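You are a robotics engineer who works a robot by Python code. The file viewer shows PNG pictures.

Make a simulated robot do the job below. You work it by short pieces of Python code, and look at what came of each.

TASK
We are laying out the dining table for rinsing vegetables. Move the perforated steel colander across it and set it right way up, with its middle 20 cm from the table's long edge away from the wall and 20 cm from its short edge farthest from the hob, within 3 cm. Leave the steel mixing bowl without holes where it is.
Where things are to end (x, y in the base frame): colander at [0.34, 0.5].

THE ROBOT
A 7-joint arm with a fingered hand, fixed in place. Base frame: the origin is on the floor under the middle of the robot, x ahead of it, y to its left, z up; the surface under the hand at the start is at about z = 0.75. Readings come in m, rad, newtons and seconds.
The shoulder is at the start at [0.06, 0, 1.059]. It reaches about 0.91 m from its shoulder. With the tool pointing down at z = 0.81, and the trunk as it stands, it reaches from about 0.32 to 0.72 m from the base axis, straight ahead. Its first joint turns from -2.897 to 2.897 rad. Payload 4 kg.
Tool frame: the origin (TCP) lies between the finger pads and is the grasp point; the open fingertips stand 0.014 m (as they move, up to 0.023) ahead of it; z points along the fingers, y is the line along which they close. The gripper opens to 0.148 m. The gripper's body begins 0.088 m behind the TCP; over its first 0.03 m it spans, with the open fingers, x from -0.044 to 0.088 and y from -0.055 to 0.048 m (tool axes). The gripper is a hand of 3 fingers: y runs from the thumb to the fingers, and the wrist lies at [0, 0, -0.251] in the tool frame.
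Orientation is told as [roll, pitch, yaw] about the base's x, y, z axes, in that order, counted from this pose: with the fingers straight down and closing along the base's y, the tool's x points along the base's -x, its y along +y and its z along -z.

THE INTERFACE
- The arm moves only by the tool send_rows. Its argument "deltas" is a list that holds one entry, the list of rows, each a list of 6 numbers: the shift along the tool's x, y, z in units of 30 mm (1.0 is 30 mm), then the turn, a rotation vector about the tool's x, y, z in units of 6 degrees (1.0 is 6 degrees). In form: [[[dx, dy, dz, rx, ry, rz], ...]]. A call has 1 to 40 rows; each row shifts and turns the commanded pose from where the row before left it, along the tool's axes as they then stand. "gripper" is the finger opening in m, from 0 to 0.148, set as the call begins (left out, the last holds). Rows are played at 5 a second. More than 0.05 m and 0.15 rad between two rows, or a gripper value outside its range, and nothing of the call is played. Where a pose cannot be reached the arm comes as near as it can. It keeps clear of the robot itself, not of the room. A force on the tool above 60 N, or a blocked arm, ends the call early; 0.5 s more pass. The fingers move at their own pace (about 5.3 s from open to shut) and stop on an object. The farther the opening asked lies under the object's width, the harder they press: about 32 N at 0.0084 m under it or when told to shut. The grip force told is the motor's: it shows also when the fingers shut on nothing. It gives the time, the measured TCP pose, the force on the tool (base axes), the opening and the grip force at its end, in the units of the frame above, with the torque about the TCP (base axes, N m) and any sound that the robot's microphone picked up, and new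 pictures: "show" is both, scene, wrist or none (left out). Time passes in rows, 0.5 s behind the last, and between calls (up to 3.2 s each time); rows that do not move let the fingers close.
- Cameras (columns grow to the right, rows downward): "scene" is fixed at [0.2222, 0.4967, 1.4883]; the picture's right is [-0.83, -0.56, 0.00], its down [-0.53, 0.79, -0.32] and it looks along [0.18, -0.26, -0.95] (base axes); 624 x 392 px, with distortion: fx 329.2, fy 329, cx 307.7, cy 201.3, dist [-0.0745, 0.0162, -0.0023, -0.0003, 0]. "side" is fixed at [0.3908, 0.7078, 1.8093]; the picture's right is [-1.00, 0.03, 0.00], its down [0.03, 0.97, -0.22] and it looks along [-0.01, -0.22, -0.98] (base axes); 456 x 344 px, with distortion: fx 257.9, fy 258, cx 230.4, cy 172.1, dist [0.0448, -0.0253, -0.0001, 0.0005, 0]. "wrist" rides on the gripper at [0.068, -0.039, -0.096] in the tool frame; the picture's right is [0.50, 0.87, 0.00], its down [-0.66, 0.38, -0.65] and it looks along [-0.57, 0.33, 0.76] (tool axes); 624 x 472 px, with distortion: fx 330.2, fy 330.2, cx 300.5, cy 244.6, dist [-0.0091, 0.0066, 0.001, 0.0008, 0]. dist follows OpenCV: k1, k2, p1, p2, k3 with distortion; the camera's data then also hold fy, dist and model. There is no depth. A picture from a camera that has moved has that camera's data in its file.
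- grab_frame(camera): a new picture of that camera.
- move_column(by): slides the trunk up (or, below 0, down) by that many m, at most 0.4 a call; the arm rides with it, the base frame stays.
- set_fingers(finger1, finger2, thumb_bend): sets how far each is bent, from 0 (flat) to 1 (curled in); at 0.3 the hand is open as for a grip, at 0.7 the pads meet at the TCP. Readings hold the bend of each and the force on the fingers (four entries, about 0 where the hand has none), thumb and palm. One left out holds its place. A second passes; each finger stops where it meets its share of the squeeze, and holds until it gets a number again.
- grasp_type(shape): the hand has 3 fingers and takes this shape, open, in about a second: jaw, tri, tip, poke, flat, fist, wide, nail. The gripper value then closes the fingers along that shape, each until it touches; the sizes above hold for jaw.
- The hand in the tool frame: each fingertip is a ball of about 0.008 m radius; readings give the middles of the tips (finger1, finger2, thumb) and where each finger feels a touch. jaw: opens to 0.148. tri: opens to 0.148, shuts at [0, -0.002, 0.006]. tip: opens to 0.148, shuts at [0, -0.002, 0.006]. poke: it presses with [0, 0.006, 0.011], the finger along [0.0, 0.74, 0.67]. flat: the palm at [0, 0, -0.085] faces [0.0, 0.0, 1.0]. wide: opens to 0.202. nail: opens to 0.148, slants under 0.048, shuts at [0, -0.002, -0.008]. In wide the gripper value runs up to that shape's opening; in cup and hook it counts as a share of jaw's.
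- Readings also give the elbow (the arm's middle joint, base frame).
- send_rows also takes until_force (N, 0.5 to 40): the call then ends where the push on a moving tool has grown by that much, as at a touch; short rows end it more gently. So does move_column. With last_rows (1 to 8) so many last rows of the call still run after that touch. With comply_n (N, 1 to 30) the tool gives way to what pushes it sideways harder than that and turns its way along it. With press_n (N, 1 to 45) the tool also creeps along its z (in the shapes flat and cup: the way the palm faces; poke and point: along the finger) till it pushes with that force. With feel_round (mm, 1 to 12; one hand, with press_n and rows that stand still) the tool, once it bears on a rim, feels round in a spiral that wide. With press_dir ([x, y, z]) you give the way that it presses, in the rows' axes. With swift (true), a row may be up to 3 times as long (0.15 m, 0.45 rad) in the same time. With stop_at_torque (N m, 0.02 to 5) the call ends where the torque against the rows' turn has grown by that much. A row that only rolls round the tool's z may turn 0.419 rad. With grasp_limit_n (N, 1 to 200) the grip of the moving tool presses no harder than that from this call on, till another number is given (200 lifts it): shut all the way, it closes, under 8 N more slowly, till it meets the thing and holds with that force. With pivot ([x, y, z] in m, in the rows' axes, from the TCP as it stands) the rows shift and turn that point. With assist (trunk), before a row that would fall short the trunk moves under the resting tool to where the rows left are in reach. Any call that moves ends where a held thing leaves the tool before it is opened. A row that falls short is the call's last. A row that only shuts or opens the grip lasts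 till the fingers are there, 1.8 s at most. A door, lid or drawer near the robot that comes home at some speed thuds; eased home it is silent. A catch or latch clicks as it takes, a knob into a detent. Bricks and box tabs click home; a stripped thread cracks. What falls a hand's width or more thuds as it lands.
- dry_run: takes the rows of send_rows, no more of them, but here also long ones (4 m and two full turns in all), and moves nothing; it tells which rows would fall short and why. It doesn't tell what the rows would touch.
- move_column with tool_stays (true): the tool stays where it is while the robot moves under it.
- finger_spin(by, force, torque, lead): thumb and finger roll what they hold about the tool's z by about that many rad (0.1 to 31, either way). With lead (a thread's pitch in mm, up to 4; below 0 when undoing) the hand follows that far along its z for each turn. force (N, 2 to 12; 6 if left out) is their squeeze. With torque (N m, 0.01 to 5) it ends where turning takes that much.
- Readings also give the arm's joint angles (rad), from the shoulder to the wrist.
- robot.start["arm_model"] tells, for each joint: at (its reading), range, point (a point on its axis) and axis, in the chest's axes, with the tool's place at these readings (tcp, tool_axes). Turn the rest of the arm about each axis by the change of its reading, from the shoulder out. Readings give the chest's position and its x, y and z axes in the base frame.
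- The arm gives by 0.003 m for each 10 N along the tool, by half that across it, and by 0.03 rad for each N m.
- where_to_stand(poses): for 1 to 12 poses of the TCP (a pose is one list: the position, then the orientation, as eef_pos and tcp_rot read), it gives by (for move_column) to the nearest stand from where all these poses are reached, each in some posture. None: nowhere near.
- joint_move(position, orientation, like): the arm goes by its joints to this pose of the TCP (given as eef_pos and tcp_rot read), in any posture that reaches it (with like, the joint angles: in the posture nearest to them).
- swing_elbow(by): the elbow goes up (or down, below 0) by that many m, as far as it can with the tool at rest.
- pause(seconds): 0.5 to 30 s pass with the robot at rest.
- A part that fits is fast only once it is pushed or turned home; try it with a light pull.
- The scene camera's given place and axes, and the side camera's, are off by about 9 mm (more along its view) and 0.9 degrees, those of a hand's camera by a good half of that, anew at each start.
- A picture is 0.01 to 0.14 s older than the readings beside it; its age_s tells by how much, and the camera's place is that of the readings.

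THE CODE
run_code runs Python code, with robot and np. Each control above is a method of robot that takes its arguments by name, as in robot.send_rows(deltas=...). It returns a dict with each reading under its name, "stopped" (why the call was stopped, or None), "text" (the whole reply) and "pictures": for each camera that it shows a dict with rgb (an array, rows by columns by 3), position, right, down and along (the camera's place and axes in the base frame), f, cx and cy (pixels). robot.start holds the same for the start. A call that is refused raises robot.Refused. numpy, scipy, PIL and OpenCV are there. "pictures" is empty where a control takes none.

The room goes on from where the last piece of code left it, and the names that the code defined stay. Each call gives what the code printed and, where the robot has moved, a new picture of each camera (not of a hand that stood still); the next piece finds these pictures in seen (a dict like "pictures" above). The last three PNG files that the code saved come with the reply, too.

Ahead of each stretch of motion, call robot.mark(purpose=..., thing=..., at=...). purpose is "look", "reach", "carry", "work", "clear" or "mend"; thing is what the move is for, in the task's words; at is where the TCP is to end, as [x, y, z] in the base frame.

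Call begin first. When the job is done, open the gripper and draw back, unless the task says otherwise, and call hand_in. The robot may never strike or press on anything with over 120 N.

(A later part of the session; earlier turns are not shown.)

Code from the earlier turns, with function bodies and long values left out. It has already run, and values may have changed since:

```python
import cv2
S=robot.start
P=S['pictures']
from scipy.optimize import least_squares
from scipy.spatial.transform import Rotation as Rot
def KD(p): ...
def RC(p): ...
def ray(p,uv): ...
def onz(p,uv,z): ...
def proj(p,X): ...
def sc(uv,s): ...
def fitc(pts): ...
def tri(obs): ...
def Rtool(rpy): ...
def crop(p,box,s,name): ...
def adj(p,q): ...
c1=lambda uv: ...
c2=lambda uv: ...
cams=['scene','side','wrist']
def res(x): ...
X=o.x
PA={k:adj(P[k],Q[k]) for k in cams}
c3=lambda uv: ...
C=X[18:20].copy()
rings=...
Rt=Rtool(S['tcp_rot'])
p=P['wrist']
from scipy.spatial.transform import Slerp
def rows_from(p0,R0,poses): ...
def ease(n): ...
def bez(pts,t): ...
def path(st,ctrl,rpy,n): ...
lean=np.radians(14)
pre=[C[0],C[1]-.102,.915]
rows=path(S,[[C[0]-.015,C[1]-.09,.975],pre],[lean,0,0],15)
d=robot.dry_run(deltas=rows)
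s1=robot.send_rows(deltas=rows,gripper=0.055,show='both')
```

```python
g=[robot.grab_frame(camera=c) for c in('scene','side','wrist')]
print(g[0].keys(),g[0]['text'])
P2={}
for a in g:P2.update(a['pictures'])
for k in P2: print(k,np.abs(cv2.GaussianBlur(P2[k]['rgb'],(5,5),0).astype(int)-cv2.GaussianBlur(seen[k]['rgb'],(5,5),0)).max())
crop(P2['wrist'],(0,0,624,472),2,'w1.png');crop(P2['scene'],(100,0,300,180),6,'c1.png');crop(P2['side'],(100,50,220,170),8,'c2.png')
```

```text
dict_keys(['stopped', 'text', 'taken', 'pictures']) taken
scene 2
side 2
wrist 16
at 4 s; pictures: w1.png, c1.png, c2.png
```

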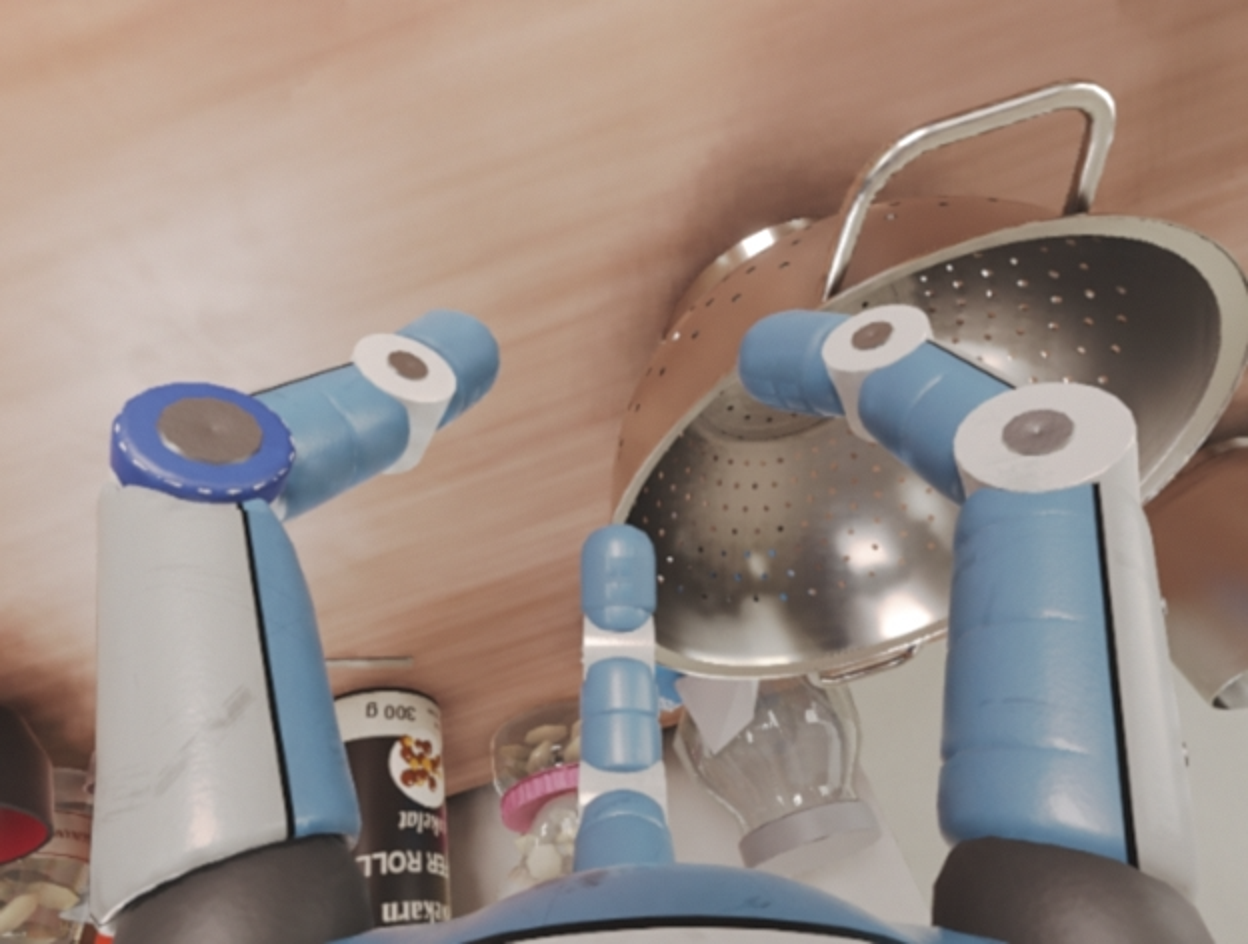

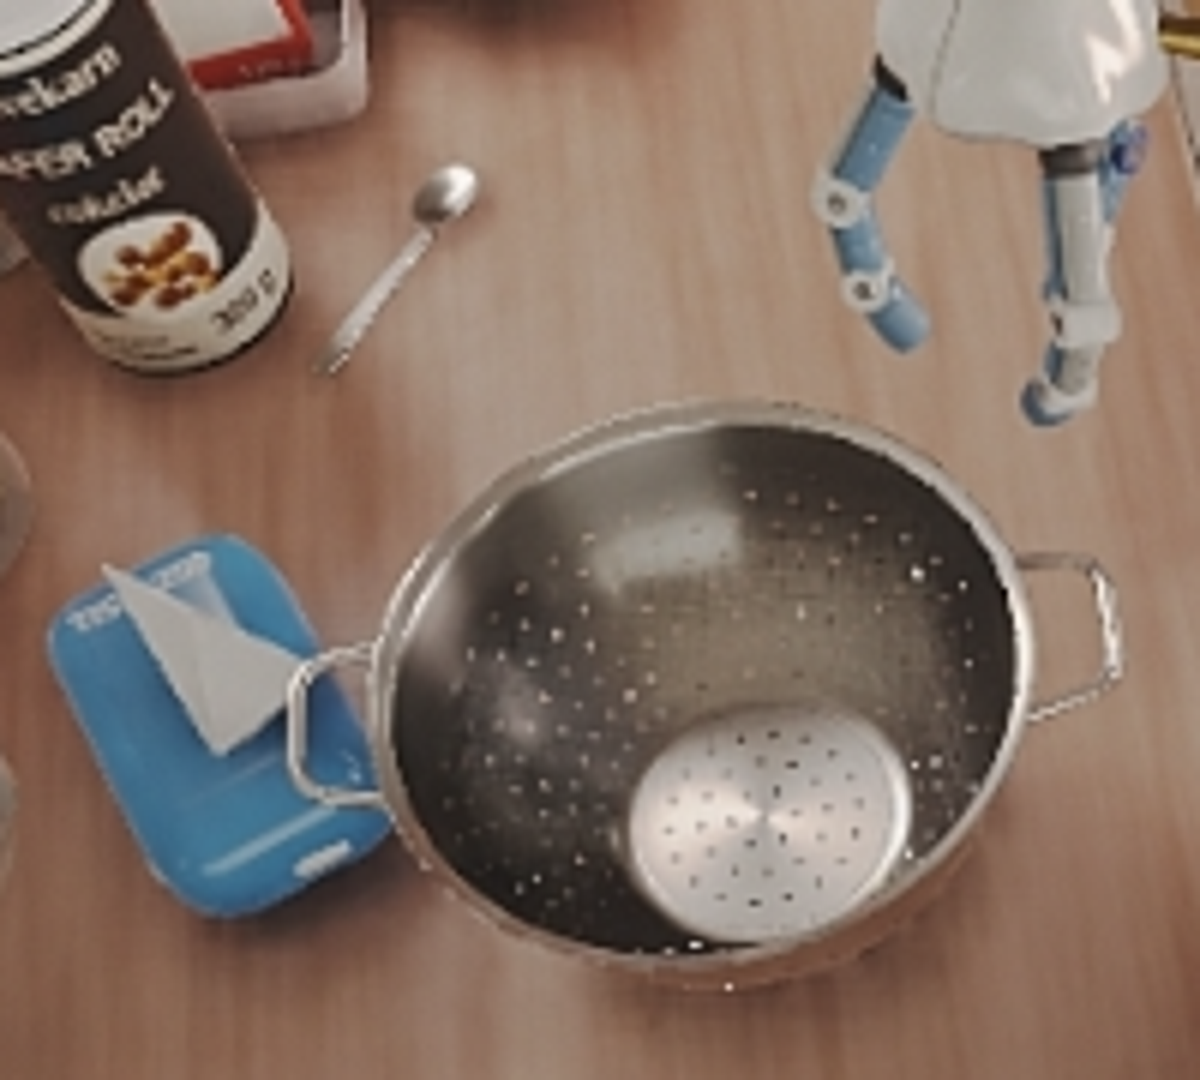

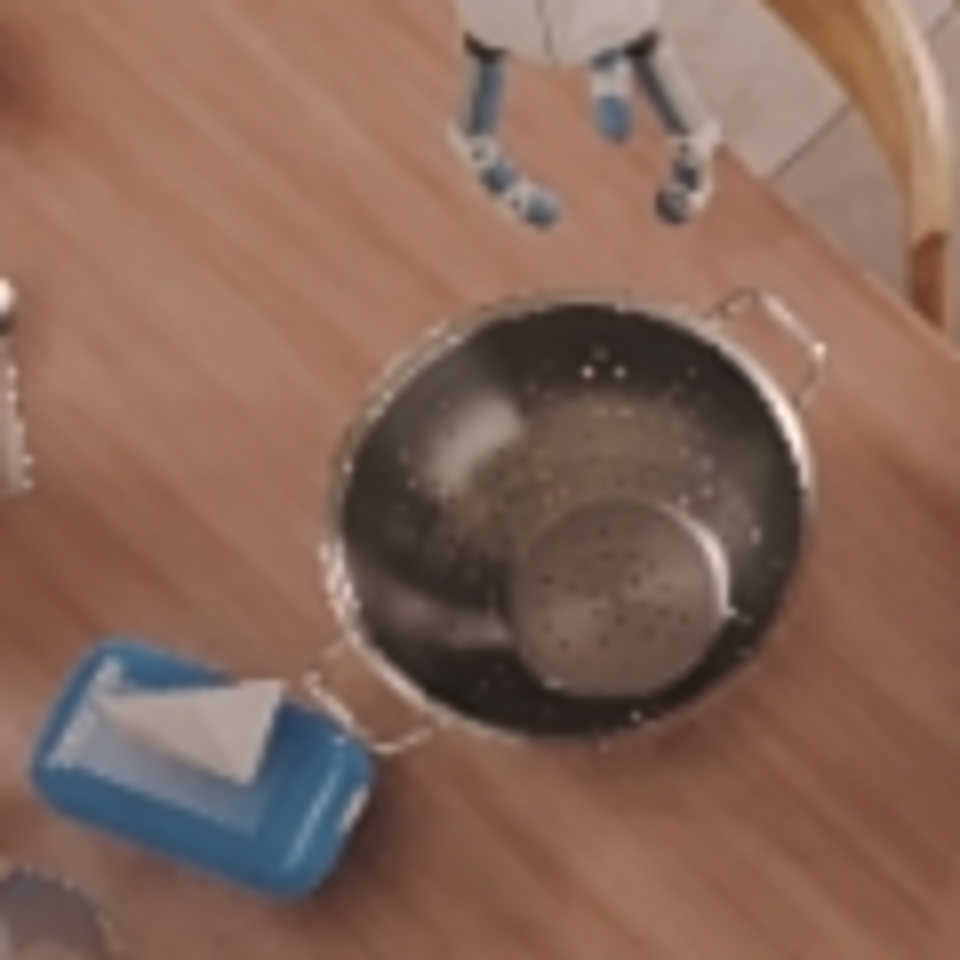

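```python
d1_=lambda uv: sc(uv,6)+[100,0]
d2_=lambda uv: sc(uv,8)+[100,50]
rim2={'wrist':sc([(615,515),(640,468),(690,410),(730,370),(850,288),(930,252),(1020,225),(1110,215),(1190,228),(1240,272),(1235,385),(1200,442),(1160,488),(900,647),(820,671),(740,678),(680,668)],2),
'scene':d1_([(720,398),(620,413),(520,462),(440,540),(385,630),(367,720),(385,805),(440,880),(530,938),(640,964),(740,960),(850,920),(950,840),(1010,760),(1035,670),(1020,570),(965,485),(880,427),(800,403)]),
'side':d2_([(580,290),(490,305),(410,355),(350,435),(325,530),(340,625),(400,698),(480,738),(570,745),(660,722),(750,655),(805,570),(817,490),(795,405),(740,340),(660,300)])}
tips2=np.array(s1['eef_pos'])+np.array(s1['fingertips'])@Rtool(s1['tcp_rot']).T
tipobs2={'scene':{0:d1_((1043,402)),1:d1_((906,329))},'side':{0:d2_((672,207)),1:d2_((542,211)),2:d2_((613,124))}}
bot2={'scene':d1_((764,820)),'side':d2_((617,598))}
def res2(x):
    r=list(res(x[:33]));cz,R,bz=x[20:23];cx,cy=x[33:35]
    for i,k in enumerate(cams):
        p=adj(P2[k],x[6*i:6*i+6])
        pts=onz(p,rim2[k],cz); r+=list((np.hypot(pts[:,0]-cx,pts[:,1]-cy)-R)/(.0015 if k=='wrist' else .002))
        if k in bot2:r+=list((proj(p,[cx,cy,bz])[0]-bot2[k])/.7)
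        for j,uv in tipobs2.get(k,{}).items(): r+=list((proj(p,tips2[j])[0]-uv)/.7)
        if k=='wrist': r+=list((proj(p,tips2[1])[0]-sc((618,560),2))/2)
    return np.array(r)
o2=least_squares(res2,np.r_[X,.62,.26]);X2=o2.x
print(X2[:18].reshape(3,6));print(X2[18:]);print(np.sqrt(np.diag(np.linalg.inv(o2.jac.T@o2.jac)))[18:]);print(o2.cost,len(o2.fun))
Q={k:X2[6*i:6*i+6] for i,k in enumerate(cams)}
for k in cams: print(k,fitc(onz(adj(P2[k],Q[k]),rim2[k],X2[20])))
for st,PP,uvs in[(S,P,[(142,427),(163,260)]),(s1,P2,[(210,430),(407,365)])]:
    Rt=Rtool(st['tcp_rot']);p=adj(PP['wrist'],Q['wrist'])
    for uv,xx in zip(uvs,(.0105,.009)):
        d=ray(p,sc(uv,2))[0]@Rt;o_=(p['position']-st['eef_pos'])@Rt
        print(o_+d*(xx-o_[0])/d[0])
Rt=Rtool(s1['tcp_rot']);p=adj(P2['scene'],Q['scene']);o_=(p['position']-s1['eef_pos'])@Rt
nn=np.array([.5,.866,0])
for uv,off in[((893,85),0),((838,203),.01),((863,290),.009),((906,329),0)]:
    d=ray(p,d1_(uv))[0]@Rt;q=o_+d*(off-o_@nn)/(d@nn);print(q@[-.866,.5,0],q[2])
```

```text
[[ 0.0109  0.0005 -0.0126 -0.0072  0.0023  0.0082]
 [-0.0025 -0.001  -0.0066  0.0067 -0.0139  0.0061]
 [ 0.0001 -0.0053  0.0054  0.0019 -0.0049  0.0047]]
[0.5959 0.2108 0.8747 0.1186 0.769  0.4914 0.1087 0.8699 0.7004 0.3135
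 0.87   0.7819 0.3933 0.308  0.7501 0.6223 0.2669]
[0.001  0.0008 0.0011 0.0004 0.0019 0.0018 0.0017 0.0047 0.0031 0.0026
 0.0046 0.0056 0.0025 0.0041 0.0046 0.0011 0.0009]
45.01774426243404 177
scene (array([0.6226, 0.2666, 0.1192]), np.float64(0.0008941338797213278))
side (array([0.6217, 0.2662, 0.1188]), np.float64(0.0018505103577523589))
wrist (array([0.6223, 0.2674, 0.1184]), np.float64(0.0009129097356693469))
[ 0.0105 -0.0644 -0.0476]
[ 0.009  -0.0764 -0.0174]
[ 0.0105 -0.0592 -0.0451]
[ 0.009  -0.0433 -0.0157]
0.039294537567658425 -0.08288518450329985
0.05645361281806046 -0.04456203030405864
0.04885217857237325 -0.011929218066741187
0.03521085791665829 0.007904895459237782
at 4 s; pictures: none, as the robot has not moved
```

```python
C=X2[33:35].copy();lean=np.radians(19)
grasp=np.array([C[0],C[1]-.102,.836])
ctrl=[[C[0],C[1]-.105,.922],[C[0],C[1]-.105,.915],[C[0],C[1]-.105,.885],grasp]
prof=np.array([(.1186,.874),(.112,.873),(.105,.837),(.1012,.825),(.096,.814),(.0895,.804)])
prof=np.vstack([np.linspace(a,b,12) for a,b in zip(prof,prof[1:])])
ch=np.array([(.038,-.088),(.058,-.044),(.046,-.013),(.036,.006)]);ch=np.vstack([np.linspace(a,b,10) for a,b in zip(ch,ch[1:])])
p0=np.array(s1['eef_pos']);sl=Slerp([0,1],Rot.from_matrix([Rtool(s1['tcp_rot']),Rtool([lean,0,0])]))
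mins=[]
for t in np.linspace(0,1,21):
    q=bez([p0,*ctrl],t);R=sl(t).as_matrix();o_=[]
    for dv in[(.866,.5),(-.866,.5),(0,-1)]:
        W=q+np.c_[ch[:,0]*dv[0],ch[:,0]*dv[1],ch[:,1]]@R.T
        rz=np.c_[np.linalg.norm(W[:,:2]-C,axis=1),W[:,2]]
        o_.append(np.linalg.norm(rz[:,None]-prof[None],axis=2).min()-.009)
    mins.append(o_)
mins=np.array(mins);print(mins.T.round(3))
if mins.min()>.002:
    robot.mark(purpose='reach',thing='perforated steel colander',at=grasp.tolist())
    s2=robot.send_rows(deltas=path(s1,ctrl,[lean,0,0],14));print(s2['text'])
```

```text
[[0.041 0.036 0.034 0.033 0.033 0.033 0.033 0.032 0.03  0.028 0.026 0.023
  0.02  0.017 0.014 0.013 0.012 0.01  0.008 0.007 0.004]
 [0.035 0.033 0.033 0.033 0.034 0.034 0.033 0.032 0.031 0.029 0.027 0.024
  0.021 0.017 0.015 0.013 0.012 0.01  0.009 0.007 0.004]
 [0.069 0.06  0.052 0.046 0.041 0.036 0.032 0.028 0.025 0.021 0.018 0.014
  0.012 0.01  0.011 0.013 0.018 0.02  0.021 0.022 0.024]]
clock: 6.8
eef_pos: [0.62, 0.1644, 0.837]
tcp_rot: [0.332, 0.0, -0.005]
wrist_force: [-0.2, -0.6, 0.9]
moment: [0.05, 0.08, 0.07]
grip_width: 0.0552
grip_force: 0.0
shape: jaw
bend: [0.55, 0.54, 0.55]
finger forces: [1.7, 0.1, 0.1, 0.0, 0.1, 0.1]
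fingertips: [[0.0314, 0.0184, 0.0062], [-0.0312, 0.0206, 0.0061], [0.0, -0.0367, 0.0054]]
touch: [[0.0322, 0.0159, 0.0157], -, -]
joint angles: [0.003, 0.916, 0.253, 1.318, 0.166, 0.88, -1.522]
elbow: [0.3449, 0.007, 1.2351]
joints allow a turn about the tool's z of: [5.061, -2.094]
trunk travel left (down, up): [-0.494, 0.096]
chest position: [0.0, -0.0007, 1.0586]
chest axes: [[1.0, 0.0001, 0.0], [-0.0001, 1.0, 0.0], [0.0, 0.0, 1.0]]
at 7 s; pictures: scene, wrist, side
```

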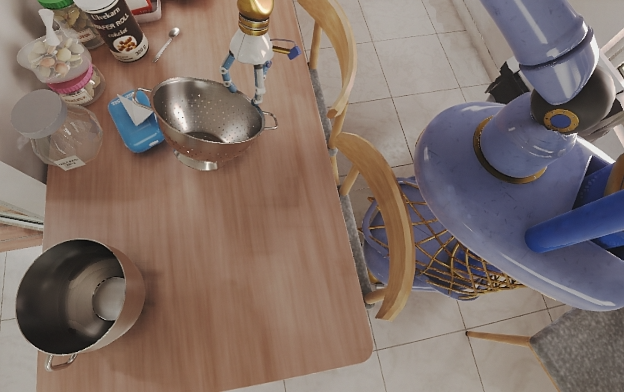

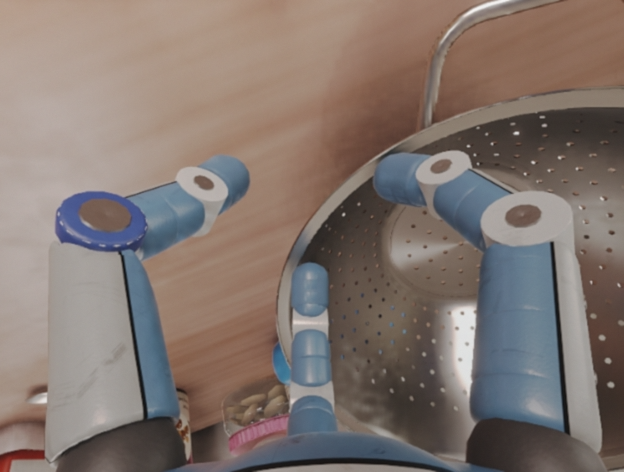

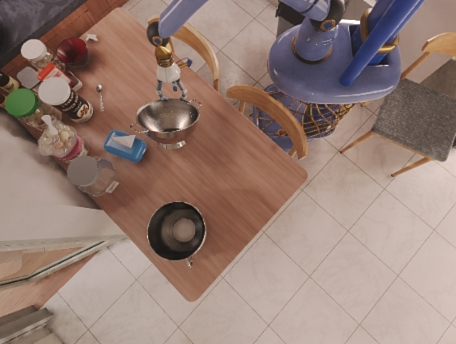

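```python
P3={}
for c in cams:P3.update(robot.grab_frame(camera=c)['pictures'])
crop(P3['wrist'],(0,0,624,472),2,'w1.png');crop(P3['scene'],(100,0,300,180),6,'c1.png');crop(P3['side'],(100,50,220,170),8,'c2.png')
```

```text
at 7 s; pictures: w1.png, c1.png, c2.png
```

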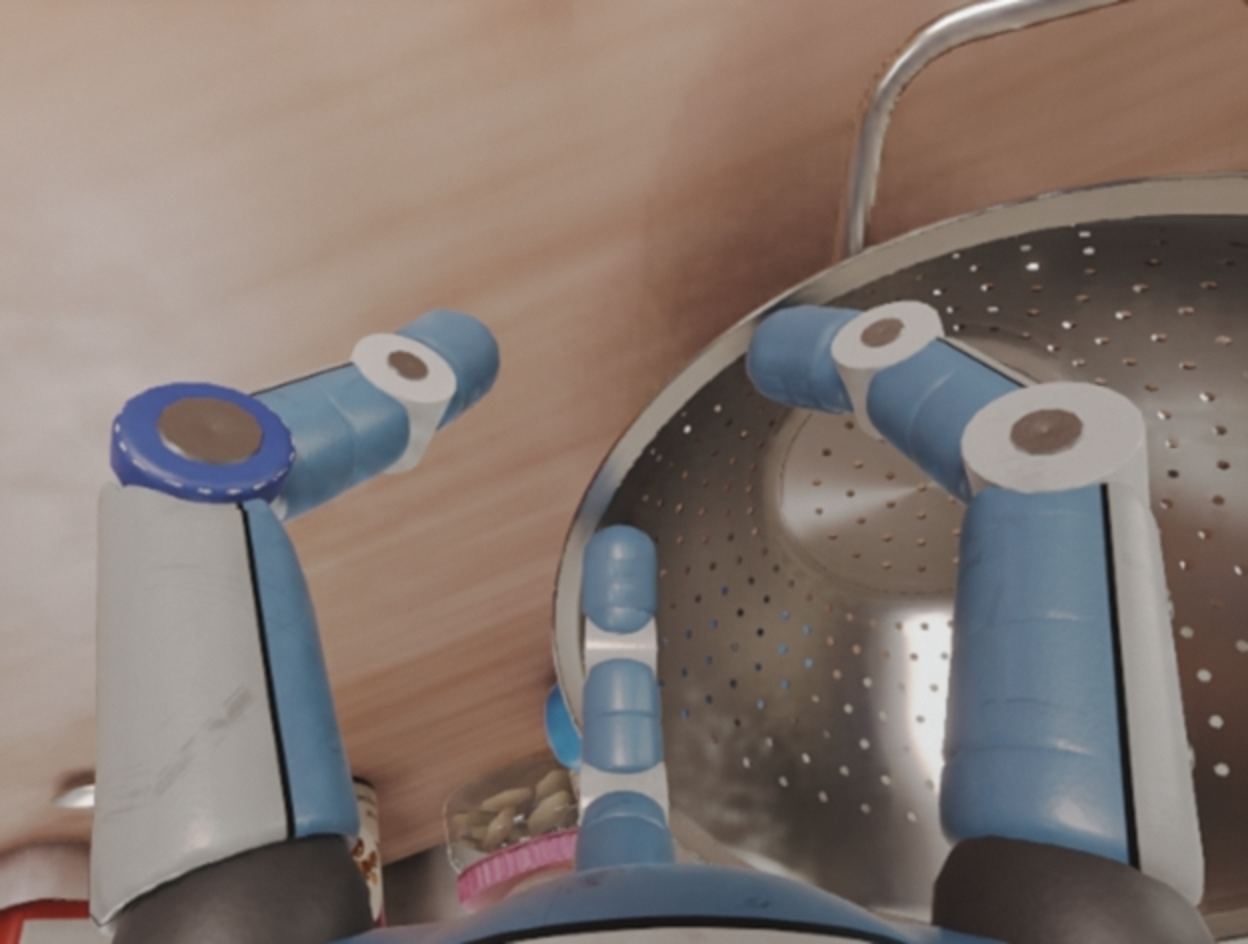

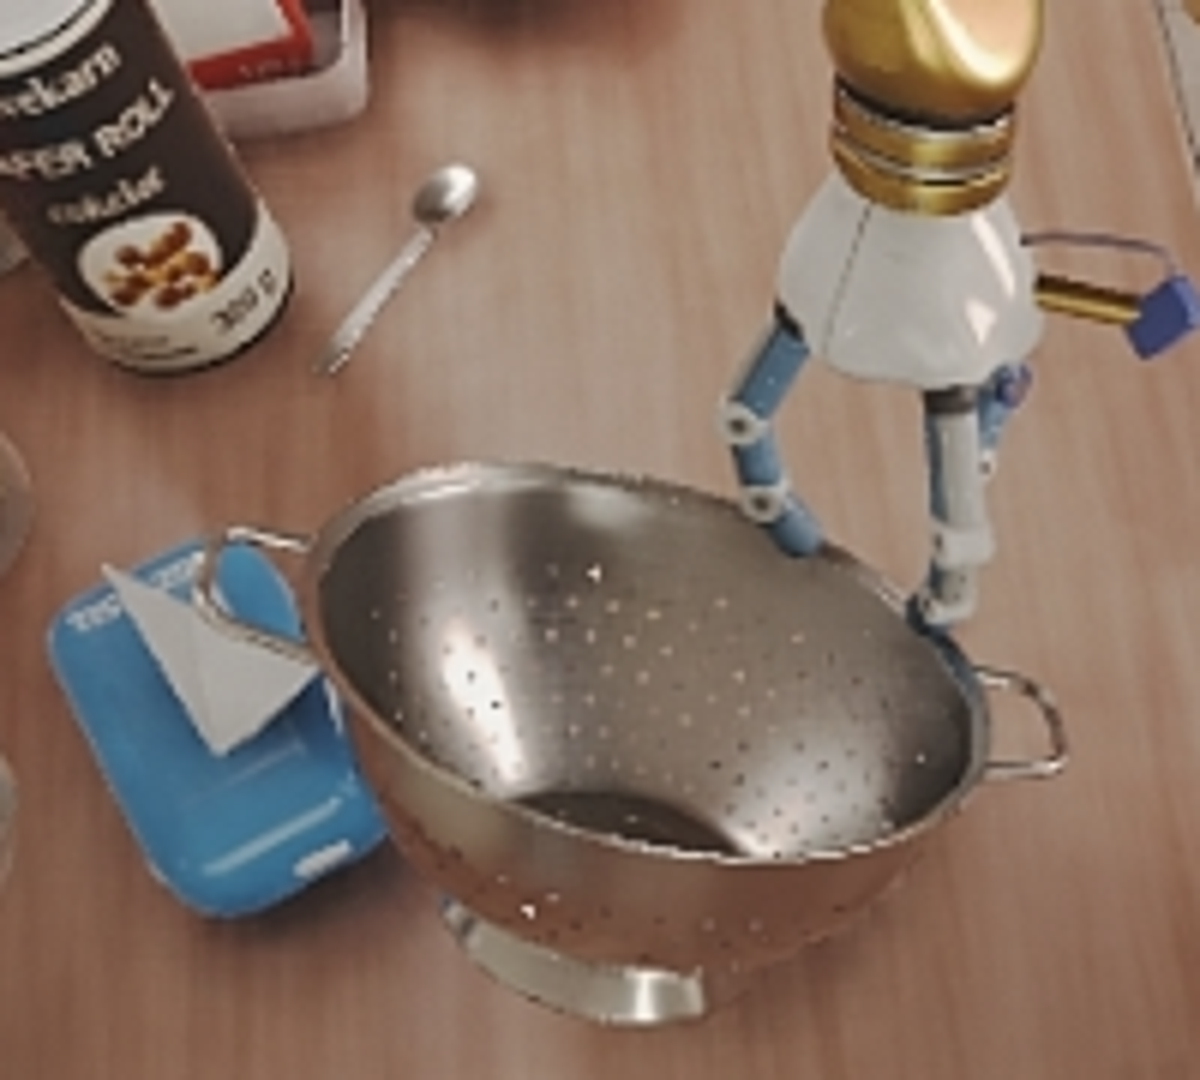

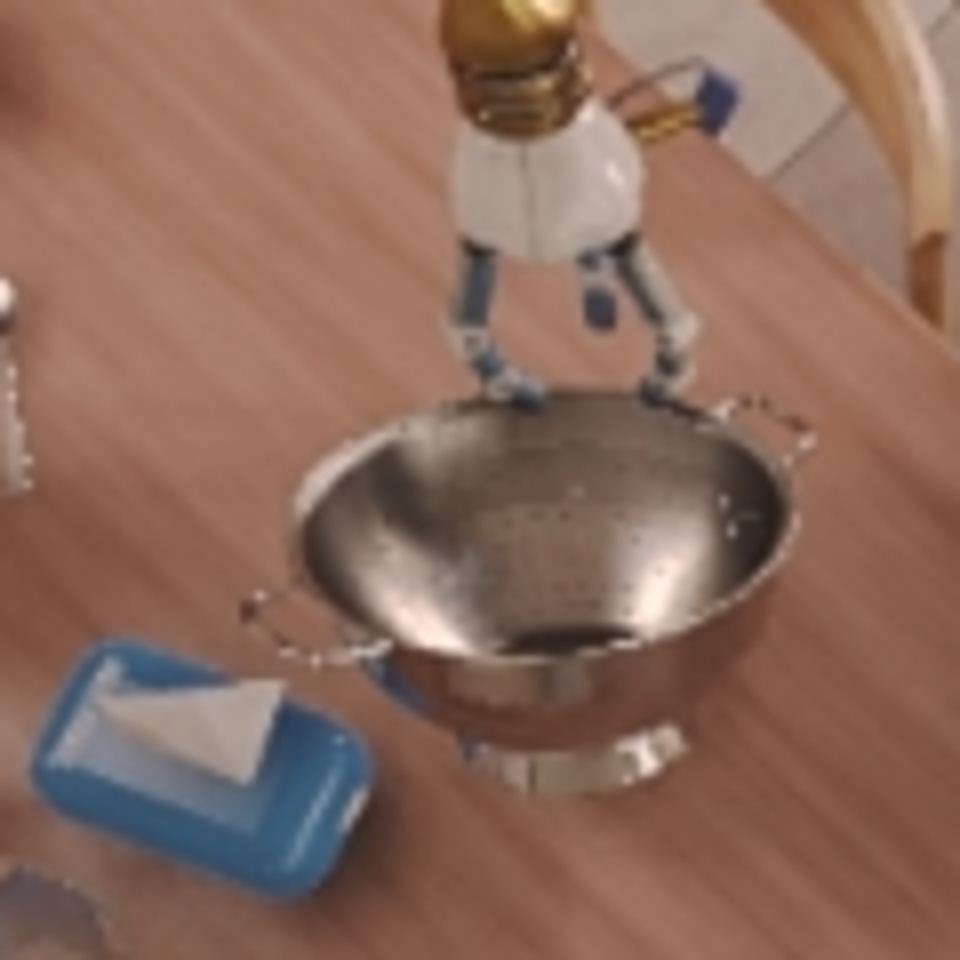

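```python
rim3={'wrist':sc([(1240,173),(1120,180),(1000,203),(900,237),(800,283),(720,338),(650,405),(595,478),(562,550),(552,620),(558,680)],2),
'scene':d1_([(480,460),(400,477),(335,520),(305,575),(310,650),(350,715),(420,775),(520,820),(640,851),(760,864),(860,855),(940,820),(985,755),(985,690),(870,570),(700,490),(600,468)]),
'side':d2_([(580,390),(450,405),(360,440),(305,490),(292,545),(320,600),(400,645),(500,662),(600,656),(700,622),(770,570),(797,510),(775,455)])}
from scipy.spatial import cKDTree
def circ(q,R,n=3000):
    a=np.linspace(0,2*np.pi,n);M=Rot.from_rotvec([q[3],q[4],0]).as_matrix();return q[:3]+np.c_[R*np.cos(a),R*np.sin(a),0*a]@M.T
def fit3(PP,rims,q0):
    def f(q):
        r=[];W=circ(q,X2[21])
        for k,v in rims.items():
            p=adj(PP[k],Q[k]);ok=((W-p['position'])@p['along'])>.03
            u=proj(p,W[ok]);_,i=cKDTree(u).query(v);i=np.clip(i,1,len(u)-2);t=u[i+1]-u[i-1];t/=np.linalg.norm(t,axis=1)[:,None]
            e=v-u[i];r+=list((e[:,0]*t[:,1]-e[:,1]*t[:,0])/(2 if k=='wrist' else .6))
        return r
    o=least_squares(f,q0,diff_step=1e-3);return o.x,np.std(o.fun)
q3,e=fit3(P3,rim3,[.63,.28,.875,.45,-.1]);print(q3,e,np.degrees(np.hypot(*q3[3:])))
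M=Rot.from_rotvec([q3[3],q3[4],0]).as_matrix();print('axis',M[:,2],'foot centre',q3[:3]-M[:,2]*.124)
# foot ring
fo={'scene':d1_([(445,945),(500,990),(570,1016),(640,1026),(700,1016)]),'side':d2_([(475,775),(530,793),(600,793),(660,775),(690,745)])}
for h in(.118,.124,.13):
    cf=q3[:3]-M[:,2]*h
    for k,v in fo.items():
        p=adj(P3[k],Q[k]);d=ray(p,v);W=p['position']+d*(((cf-p['position'])@M[:,2])/(d@M[:,2]))[:,None];print(h,k,np.linalg.norm(W-cf,axis=1))
print(onz(adj(s1['pictures']['scene'],Q['scene']),c1((473,785)),X2[22]))
```

```text
[ 0.6294  0.2734  0.8878  0.5741 -0.0667] 0.7531882936635477 33.11573537073185
axis [-0.063  -0.5427  0.8376] foot centre [0.6373 0.3407 0.784 ]
0.118 scene [0.0712 0.0709 0.0694 0.0691 0.0669]
0.118 side [0.0673 0.0662 0.0666 0.0681 0.0648]
0.124 scene [0.0676 0.0654 0.0629 0.0628 0.0618]
0.124 side [0.0634 0.0596 0.0592 0.0621 0.0612]
0.13 scene [0.0646 0.06   0.0564 0.0566 0.0571]
0.13 side [0.0602 0.0533 0.0519 0.0563 0.0584]
[[0.6084 0.2405 0.769 ]]
at 7 s; pictures: none, as the robot has not moved
```

```python
ax=np.array([q3[3],q3[4],0]);ang=np.linalg.norm(ax);ax/=ang
cf=q3[:3]-M[:,2]*.124;dn=np.cross(ax,M[:,2]);piv=cf+.062*dn
T0=np.array(s2['eef_pos']);tip=T0+Rtool(s2['tcp_rot'])@np.array([.0322,.0159,.0157])
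arc=[T0+(piv+Rot.from_rotvec(-ax*ang*t).apply(tip-piv)-tip) for t in ease(13)]
arc+= [arc[-1]+[0,0,.005],arc[-1]+[0,0,.01]]
print('pivot',piv,'centre after',piv+Rot.from_rotvec(-ax*ang).apply(q3[:3]-piv),'end',arc[-1])
print('tissue corners',onz(adj(P3['side'],Q['side']),d2_([(370,760),(300,900),(280,700)]),.785))
rows=rows_from(T0,Rtool(s2['tcp_rot']),[(a,Rtool(s2['tcp_rot'])) for a in arc])
robot.mark(purpose='mend',thing='perforated steel colander',at=arc[-1].tolist())
s3=robot.send_rows(deltas=rows,show='both');print(s3['text'])
```

```text
pivot [0.6313 0.2892 0.7501] centre after [0.6384 0.3507 0.8741] end [0.6269 0.2239 0.8939]
tissue corners [[0.7443 0.3586 0.785 ]
 [0.7764 0.4325 0.785 ]
 [0.7924 0.3247 0.785 ]]
clock: 10.2
eef_pos: [0.6273, 0.2247, 0.8938]
tcp_rot: [0.332, -0.002, -0.005]
wrist_force: [0.0, -0.4, 0.0]
moment: [0.01, 0.02, 0.01]
grip_width: 0.0553
grip_force: 0.1
shape: jaw
bend: [0.55, 0.55, 0.55]
finger forces: [0.0, 0.0, 0.0, 0.0, 0.1, 0.0]
fingertips: [[0.0309, 0.0174, 0.0061], [-0.0309, 0.0177, 0.006], [0.0, -0.0367, 0.0054]]
joint angles: [-0.112, 0.887, 0.248, 1.176, 0.15, 1.009, -1.377]
elbow: [0.3394, 0.0398, 1.245]
joints allow a turn about the tool's z of: [4.712, -2.094]
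trunk travel left (down, up): [-0.494, 0.096]
chest position: [0.0001, -0.0006, 1.0585]
chest axes: [[1.0, 0.0, -0.0001], [0.0, 1.0, -0.0001], [0.0001, 0.0001, 1.0]]
at 10 s; pictures: scene, wrist, side
```

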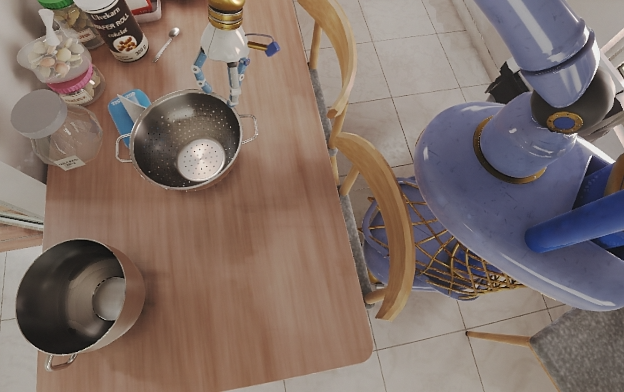

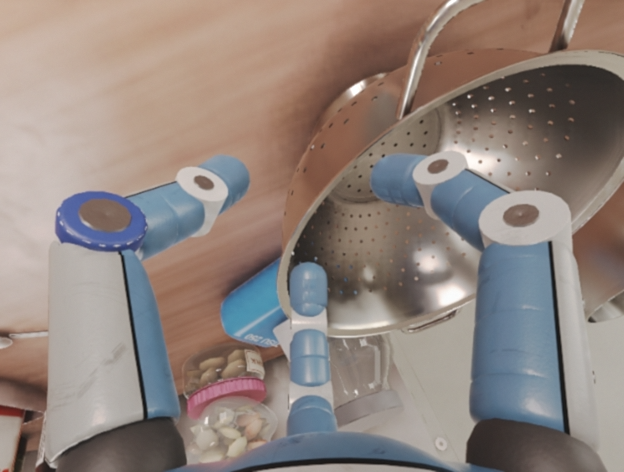

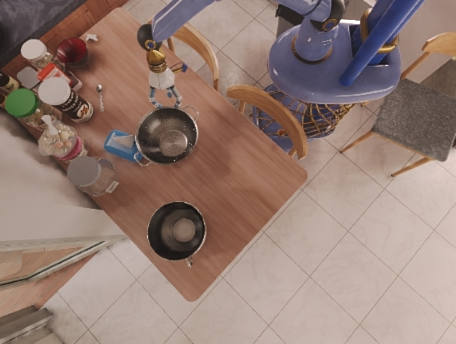

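```python
P4={}
for c in cams:P4.update(robot.grab_frame(camera=c)['pictures'])
def shift(a,b,box):
    f=lambda p:cv2.cvtColor(p['rgb'],cv2.COLOR_RGB2GRAY)[box[1]:box[3],box[0]:box[2]].astype(np.float32)
    return cv2.findTransformECC(f(a),f(b),np.eye(2,3,dtype=np.float32),cv2.MOTION_TRANSLATION)[1][:,2]
print(shift(s3['pictures']['scene'],P4['scene'],(140,110,230,185)),shift(s3['pictures']['wrist'],P4['wrist'],(380,20,620,150)))
crop(P4['wrist'],(0,0,624,472),2,'w1.png');crop(P4['scene'],(90,30,290,210),6,'c1.png');crop(P4['side'],(100,60,220,180),8,'c2.png')
```

```text
[-0.0006  0.003 ] [0.0013 0.001 ]
at 10 s; pictures: w1.png, c1.png, c2.png
```

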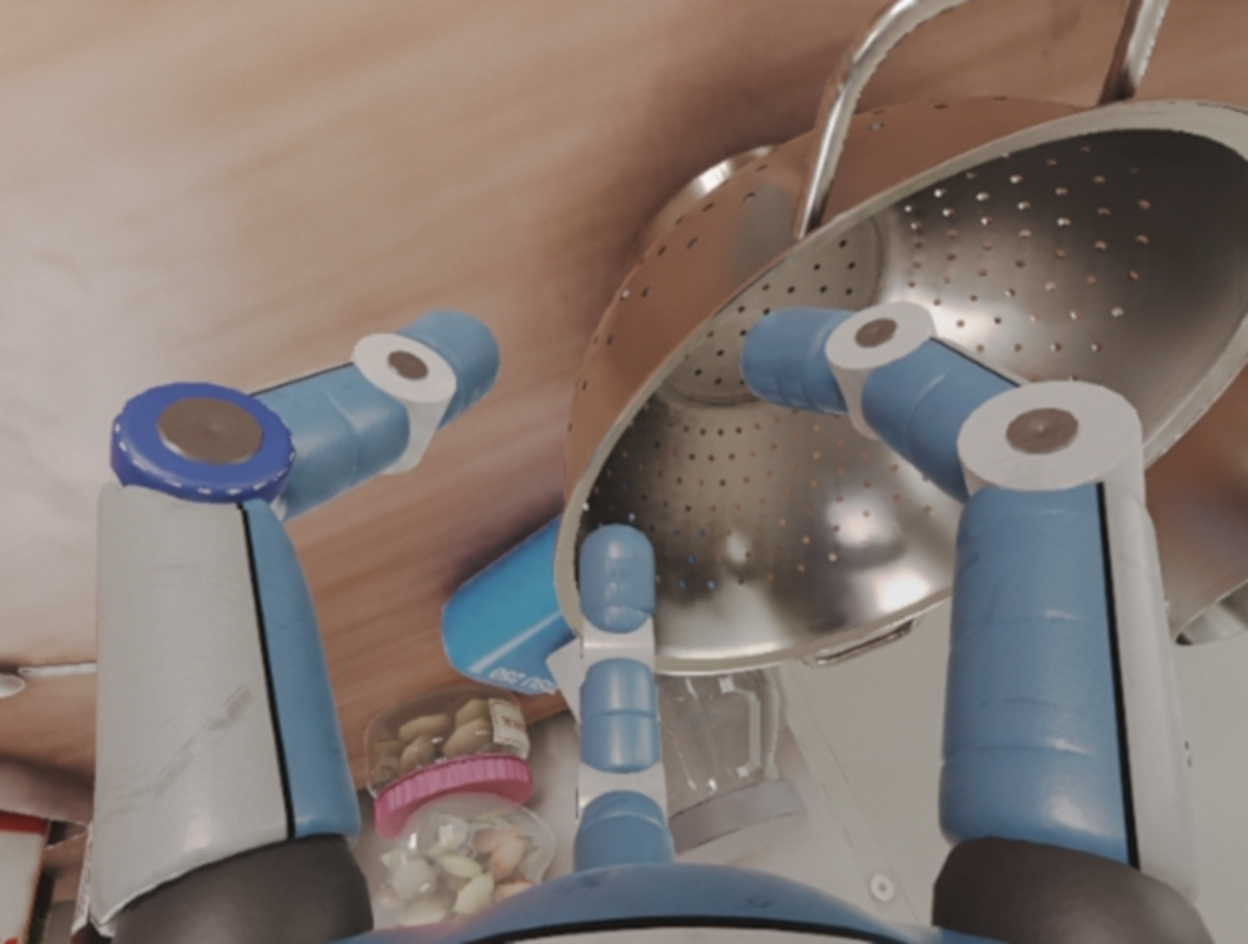

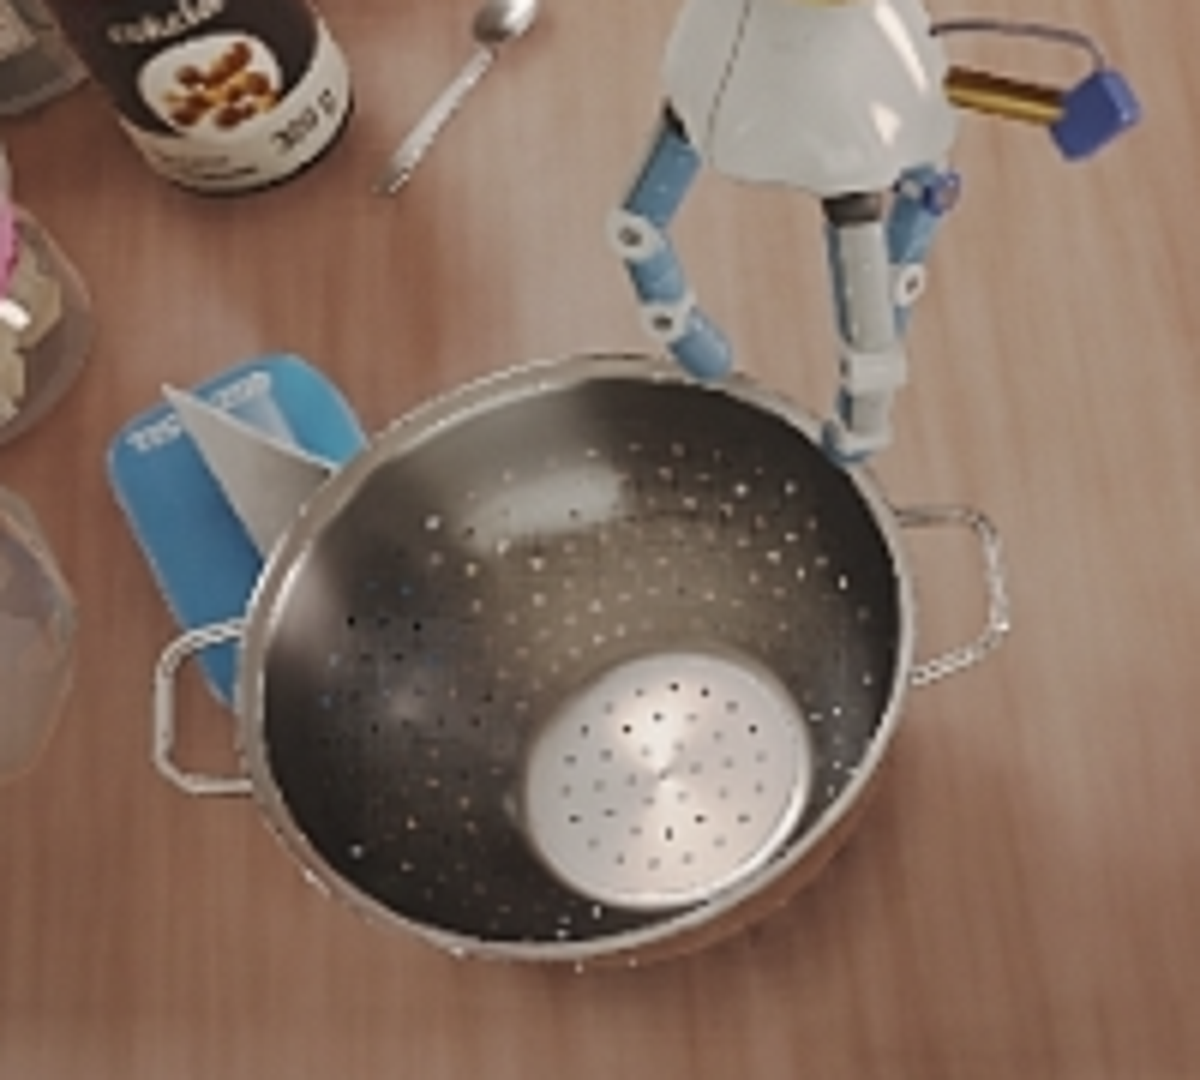

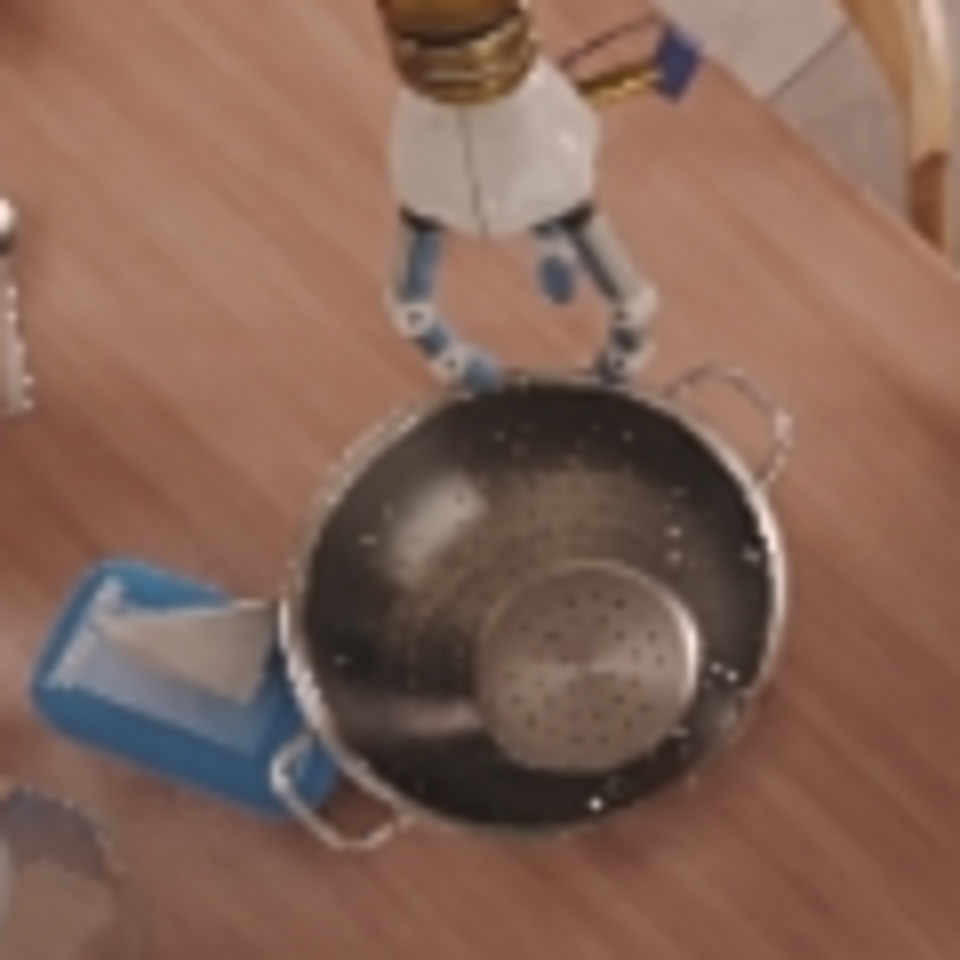

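```python
e1=lambda uv: sc(uv,6)+[90,30]
e2=lambda uv: sc(uv,8)+[100,60]
rim4={'wrist':sc([(1240,106),(1170,99),(1070,113),(970,150),(880,193),(790,248),(700,325),(635,395),(585,470),(557,540),(558,600),(700,675),(780,665),(900,622),(1170,448),(1230,385)],2),
'scene':e1([(600,352),(500,368),(400,415),(310,495),(255,590),(235,690),(255,795),(320,880),(420,938),(530,958),(640,945),(750,892),(850,800),(905,705),(915,610),(890,505),(780,395)]),
'side':e2([(550,372),(420,400),(345,460),(295,550),(281,630),(305,730),(370,797),(450,830),(530,835),(630,815),(720,748),(775,660),(788,580),(760,480),(700,415)])}
for k in cams: print(k,fitc(onz(adj(P4[k],Q[k]),rim4[k],X2[20])))
q4,e=fit3(P4,rim4,[.638,.35,.875,.01,.01]);print(q4,e)
print(onz(adj(P4['scene'],Q['scene']),e1((663,775)),X2[22]))
tips3=np.array(s3['eef_pos'])+np.array(s3['fingertips'])@Rtool(s3['tcp_rot']).T;print(tips3)
print((proj(adj(P4['scene'],Q['scene']),tips3)-[90,30]+.5)*6-.5)
```

```text
scene (array([0.6375, 0.3512, 0.1198]), np.float64(0.0007560026213286551))
side (array([0.6367, 0.3504, 0.119 ]), np.float64(0.0018825537778138135))
wrist (array([0.6361, 0.3536, 0.1185]), np.float64(0.0008544078541248287))
[ 0.6361  0.3521  0.8763 -0.0059 -0.0106] 0.745163787305355
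[[0.6368 0.3529 0.769 ]]
[[0.5965 0.2433 0.8936]
 [0.6583 0.2432 0.894 ]
 [0.6272 0.1918 0.8767]]
[[847.0549 441.1529]
 [712.63   359.3057]
 [880.0264 331.7137]]
at 10 s; pictures: none, as the robot has not moved
```

```python
C=np.array([.6365,.352])
grasp=np.array([C[0],C[1]-.102,.837])
ctrl=[[C[0],C[1]-.101,.900],[C[0],C[1]-.101,.898],[C[0],C[1]-.102,.885],grasp]
p0=np.array(s3['eef_pos']);R=Rtool([lean,0,0]);mins=[]
for t in np.linspace(0,1,21):
    q=bez([p0,*ctrl],t);o_=[]
    for dv in[(.866,.5),(-.866,.5),(0,-1)]:
        W=q+np.c_[ch[:,0]*dv[0],ch[:,0]*dv[1],ch[:,1]]@R.T
        rz=np.c_[np.linalg.norm(W[:,:2]-C,axis=1),W[:,2]]
        o_.append(np.linalg.norm(rz[:,None]-prof[None],axis=2).min()-.009)
    mins.append(o_)
mins=np.array(mins);print(mins.T.round(3))
rows=path(s3,ctrl,[lean,0,0],13)
d=robot.dry_run(deltas=rows);print(d['text'])
if mins.min()>.002 and 'every row' in d['text']:
    robot.mark(purpose='reach',thing='perforated steel colander',at=grasp.tolist())
    s4=robot.send_rows(deltas=rows,until_force=2.5);print(s4['text'])
```

```text
[[0.011 0.013 0.015 0.016 0.018 0.019 0.02  0.021 0.021 0.021 0.02  0.019
  0.017 0.016 0.015 0.014 0.013 0.011 0.009 0.007 0.005]
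 [0.012 0.014 0.016 0.018 0.019 0.02  0.021 0.022 0.021 0.021 0.02  0.019
  0.018 0.016 0.015 0.014 0.013 0.011 0.009 0.007 0.005]
 [0.032 0.027 0.023 0.02  0.017 0.014 0.012 0.011 0.009 0.008 0.007 0.007
  0.008 0.009 0.011 0.015 0.017 0.018 0.02  0.021 0.024]]
every row is in reach
fingertips at the last pose, as now bent (base frame): [[0.606, 0.269, 0.837], [0.668, 0.269, 0.837], [0.637, 0.218, 0.819]]
clock: 14.1
eef_pos: [0.6364, 0.2512, 0.8367]
tcp_rot: [0.328, -0.001, 0.003]
wrist_force: [-0.5, -0.6, -0.7]
moment: [-0.01, -0.01, 0.01]
grip_width: 0.0553
grip_force: 0.0
shape: jaw
bend: [0.55, 0.55, 0.55]
finger forces: [0.1, 0.0, 0.1, 0.0, 0.1, 0.1]
fingertips: [[0.0302, 0.0177, 0.0061], [-0.0309, 0.0177, 0.006], [0.0, -0.0367, 0.0054]]
joint angles: [-0.161, 1.026, 0.248, 1.089, 0.131, 0.951, -1.365]
elbow: [0.3639, 0.0563, 1.2036]
joints allow a turn about the tool's z of: [4.712, -2.094]
trunk travel left (down, up): [-0.494, 0.096]
chest position: [0.0002, -0.0005, 1.0586]
chest axes: [[1.0, 0.0, -0.0002], [0.0, 1.0, -0.0001], [0.0002, 0.0001, 1.0]]
at 14 s; pictures: scene, wrist, side
```

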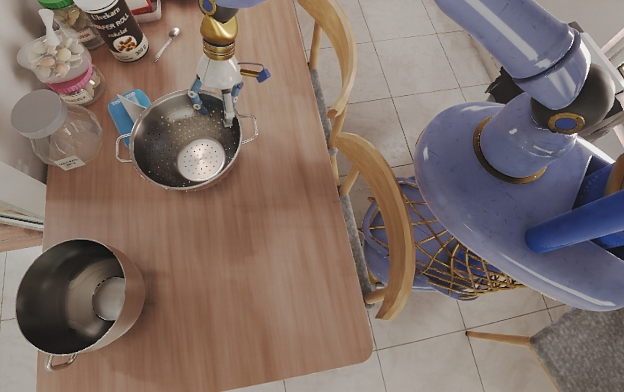

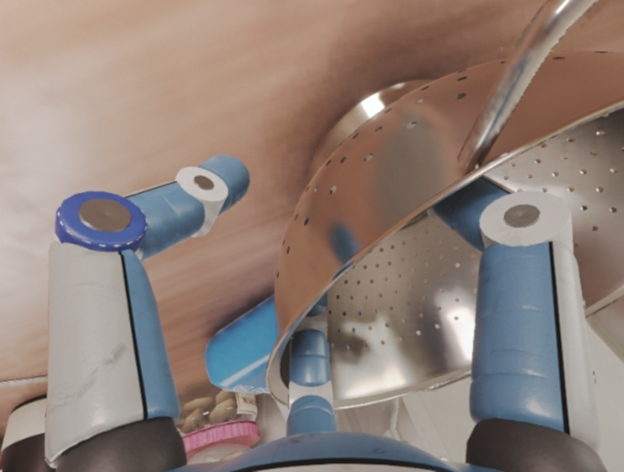

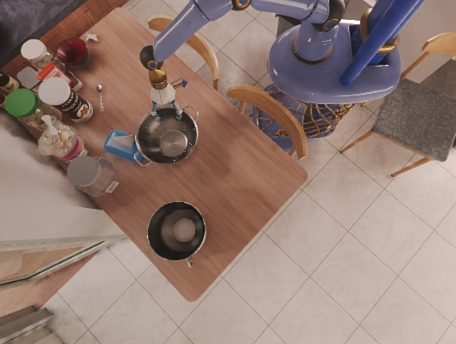

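```python
s5=robot.send_rows(deltas=[[[0]*6]*3],gripper=0.0);print(s5['text'])
```

```text
clock: 17.1
eef_pos: [0.6366, 0.2516, 0.8363]
tcp_rot: [0.337, 0.001, 0.004]
wrist_force: [0.4, -0.3, 0.0]
mean force: [-0.05, 0.6, 0.03]
moment: [0.14, 0.09, -0.01]
grip_width: 0.0014
grip_force: 31.7
shape: jaw
bend: [0.71, 0.71, 0.69]
finger forces: [0.1, 0.1, 0.0, 0.0, 29.7, 0.1]
fingertips: [[0.0049, 0.0042, 0.0054], [-0.0044, 0.0051, 0.0052], [0.0004, -0.0085, 0.0048]]
touch: [-, -, [-0.0006, -0.0043, 0.0059]]
joint angles: [-0.155, 1.03, 0.251, 1.087, 0.134, 0.951, -1.37]
elbow: [0.3622, 0.0579, 1.2019]
joints allow a turn about the tool's z of: [4.712, -2.094]
trunk travel left (down, up): [-0.494, 0.096]
chest position: [0.0002, -0.0006, 1.0586]
chest axes: [[1.0, 0.0, -0.0002], [0.0, 1.0, -0.0001], [0.0002, 0.0001, 1.0]]
at 17 s; pictures: scene, wrist, side
```

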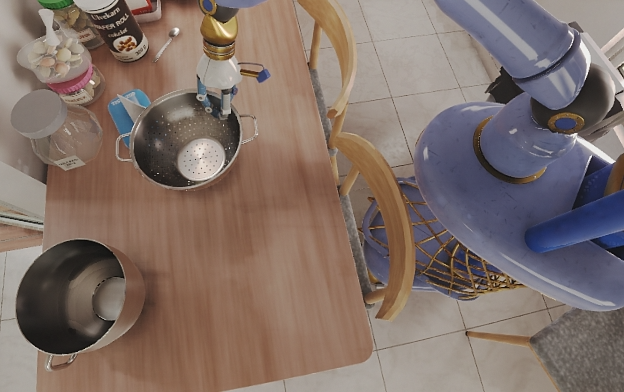

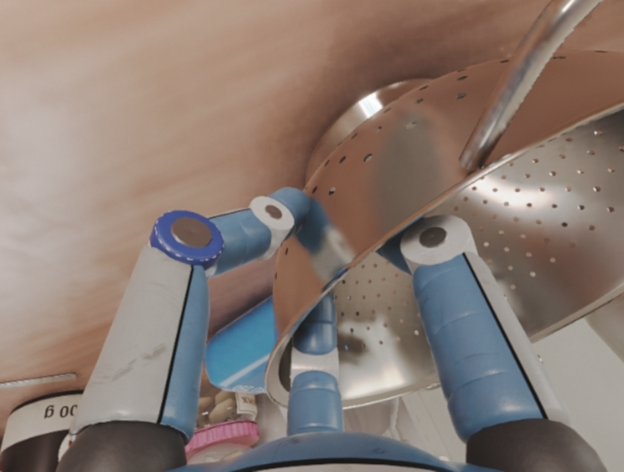

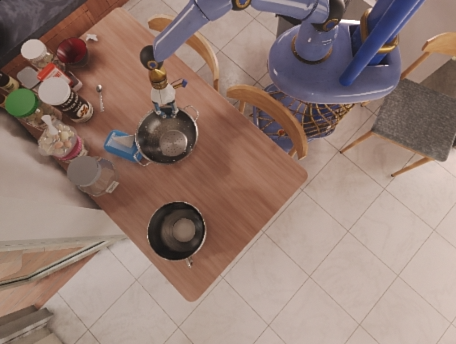

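```python
G=np.array(s5['eef_pos']);up=G+[-.02,.005,.06]
robot.mark(purpose='carry',thing='perforated steel colander',at=up.tolist())
s6=robot.send_rows(deltas=path(s5,[G+[0,0,.045],up],s5['tcp_rot'],9),show='both');print(s6['text'])
crop(s6['pictures']['scene'],(90,30,290,210),6,'c1.png')
```

```text
clock: 19.1
eef_pos: [0.6169, 0.2554, 0.8967]
tcp_rot: [0.332, 0.001, 0.002]
wrist_force: [-0.2, 1.5, -3.3]
moment: [-0.35, 0.0, -0.01]
grip_width: 0.0017
grip_force: 31.5
shape: jaw
bend: [0.71, 0.71, 0.69]
finger forces: [3.8, 3.3, 0.1, 0.0, 32.9, 0.1]
fingertips: [[0.0049, 0.0042, 0.0054], [-0.0044, 0.0051, 0.0052], [0.0004, -0.0085, 0.0048]]
touch: [[0.0341, 0.0123, -0.0349], [-0.0357, 0.0132, -0.0338], [0.0008, -0.004, 0.0049]]
joint angles: [-0.176, 0.874, 0.229, 1.183, 0.166, 1.0, -1.34]
elbow: [0.3335, 0.0547, 1.2441]
joints allow a turn about the tool's z of: [4.712, -2.094]
trunk travel left (down, up): [-0.494, 0.096]
chest position: [0.0002, -0.0005, 1.0581]
chest axes: [[1.0, 0.0, -0.0002], [0.0, 1.0, -0.0002], [0.0002, 0.0002, 1.0]]
at 19 s; pictures: scene, wrist, side, c1.png
```

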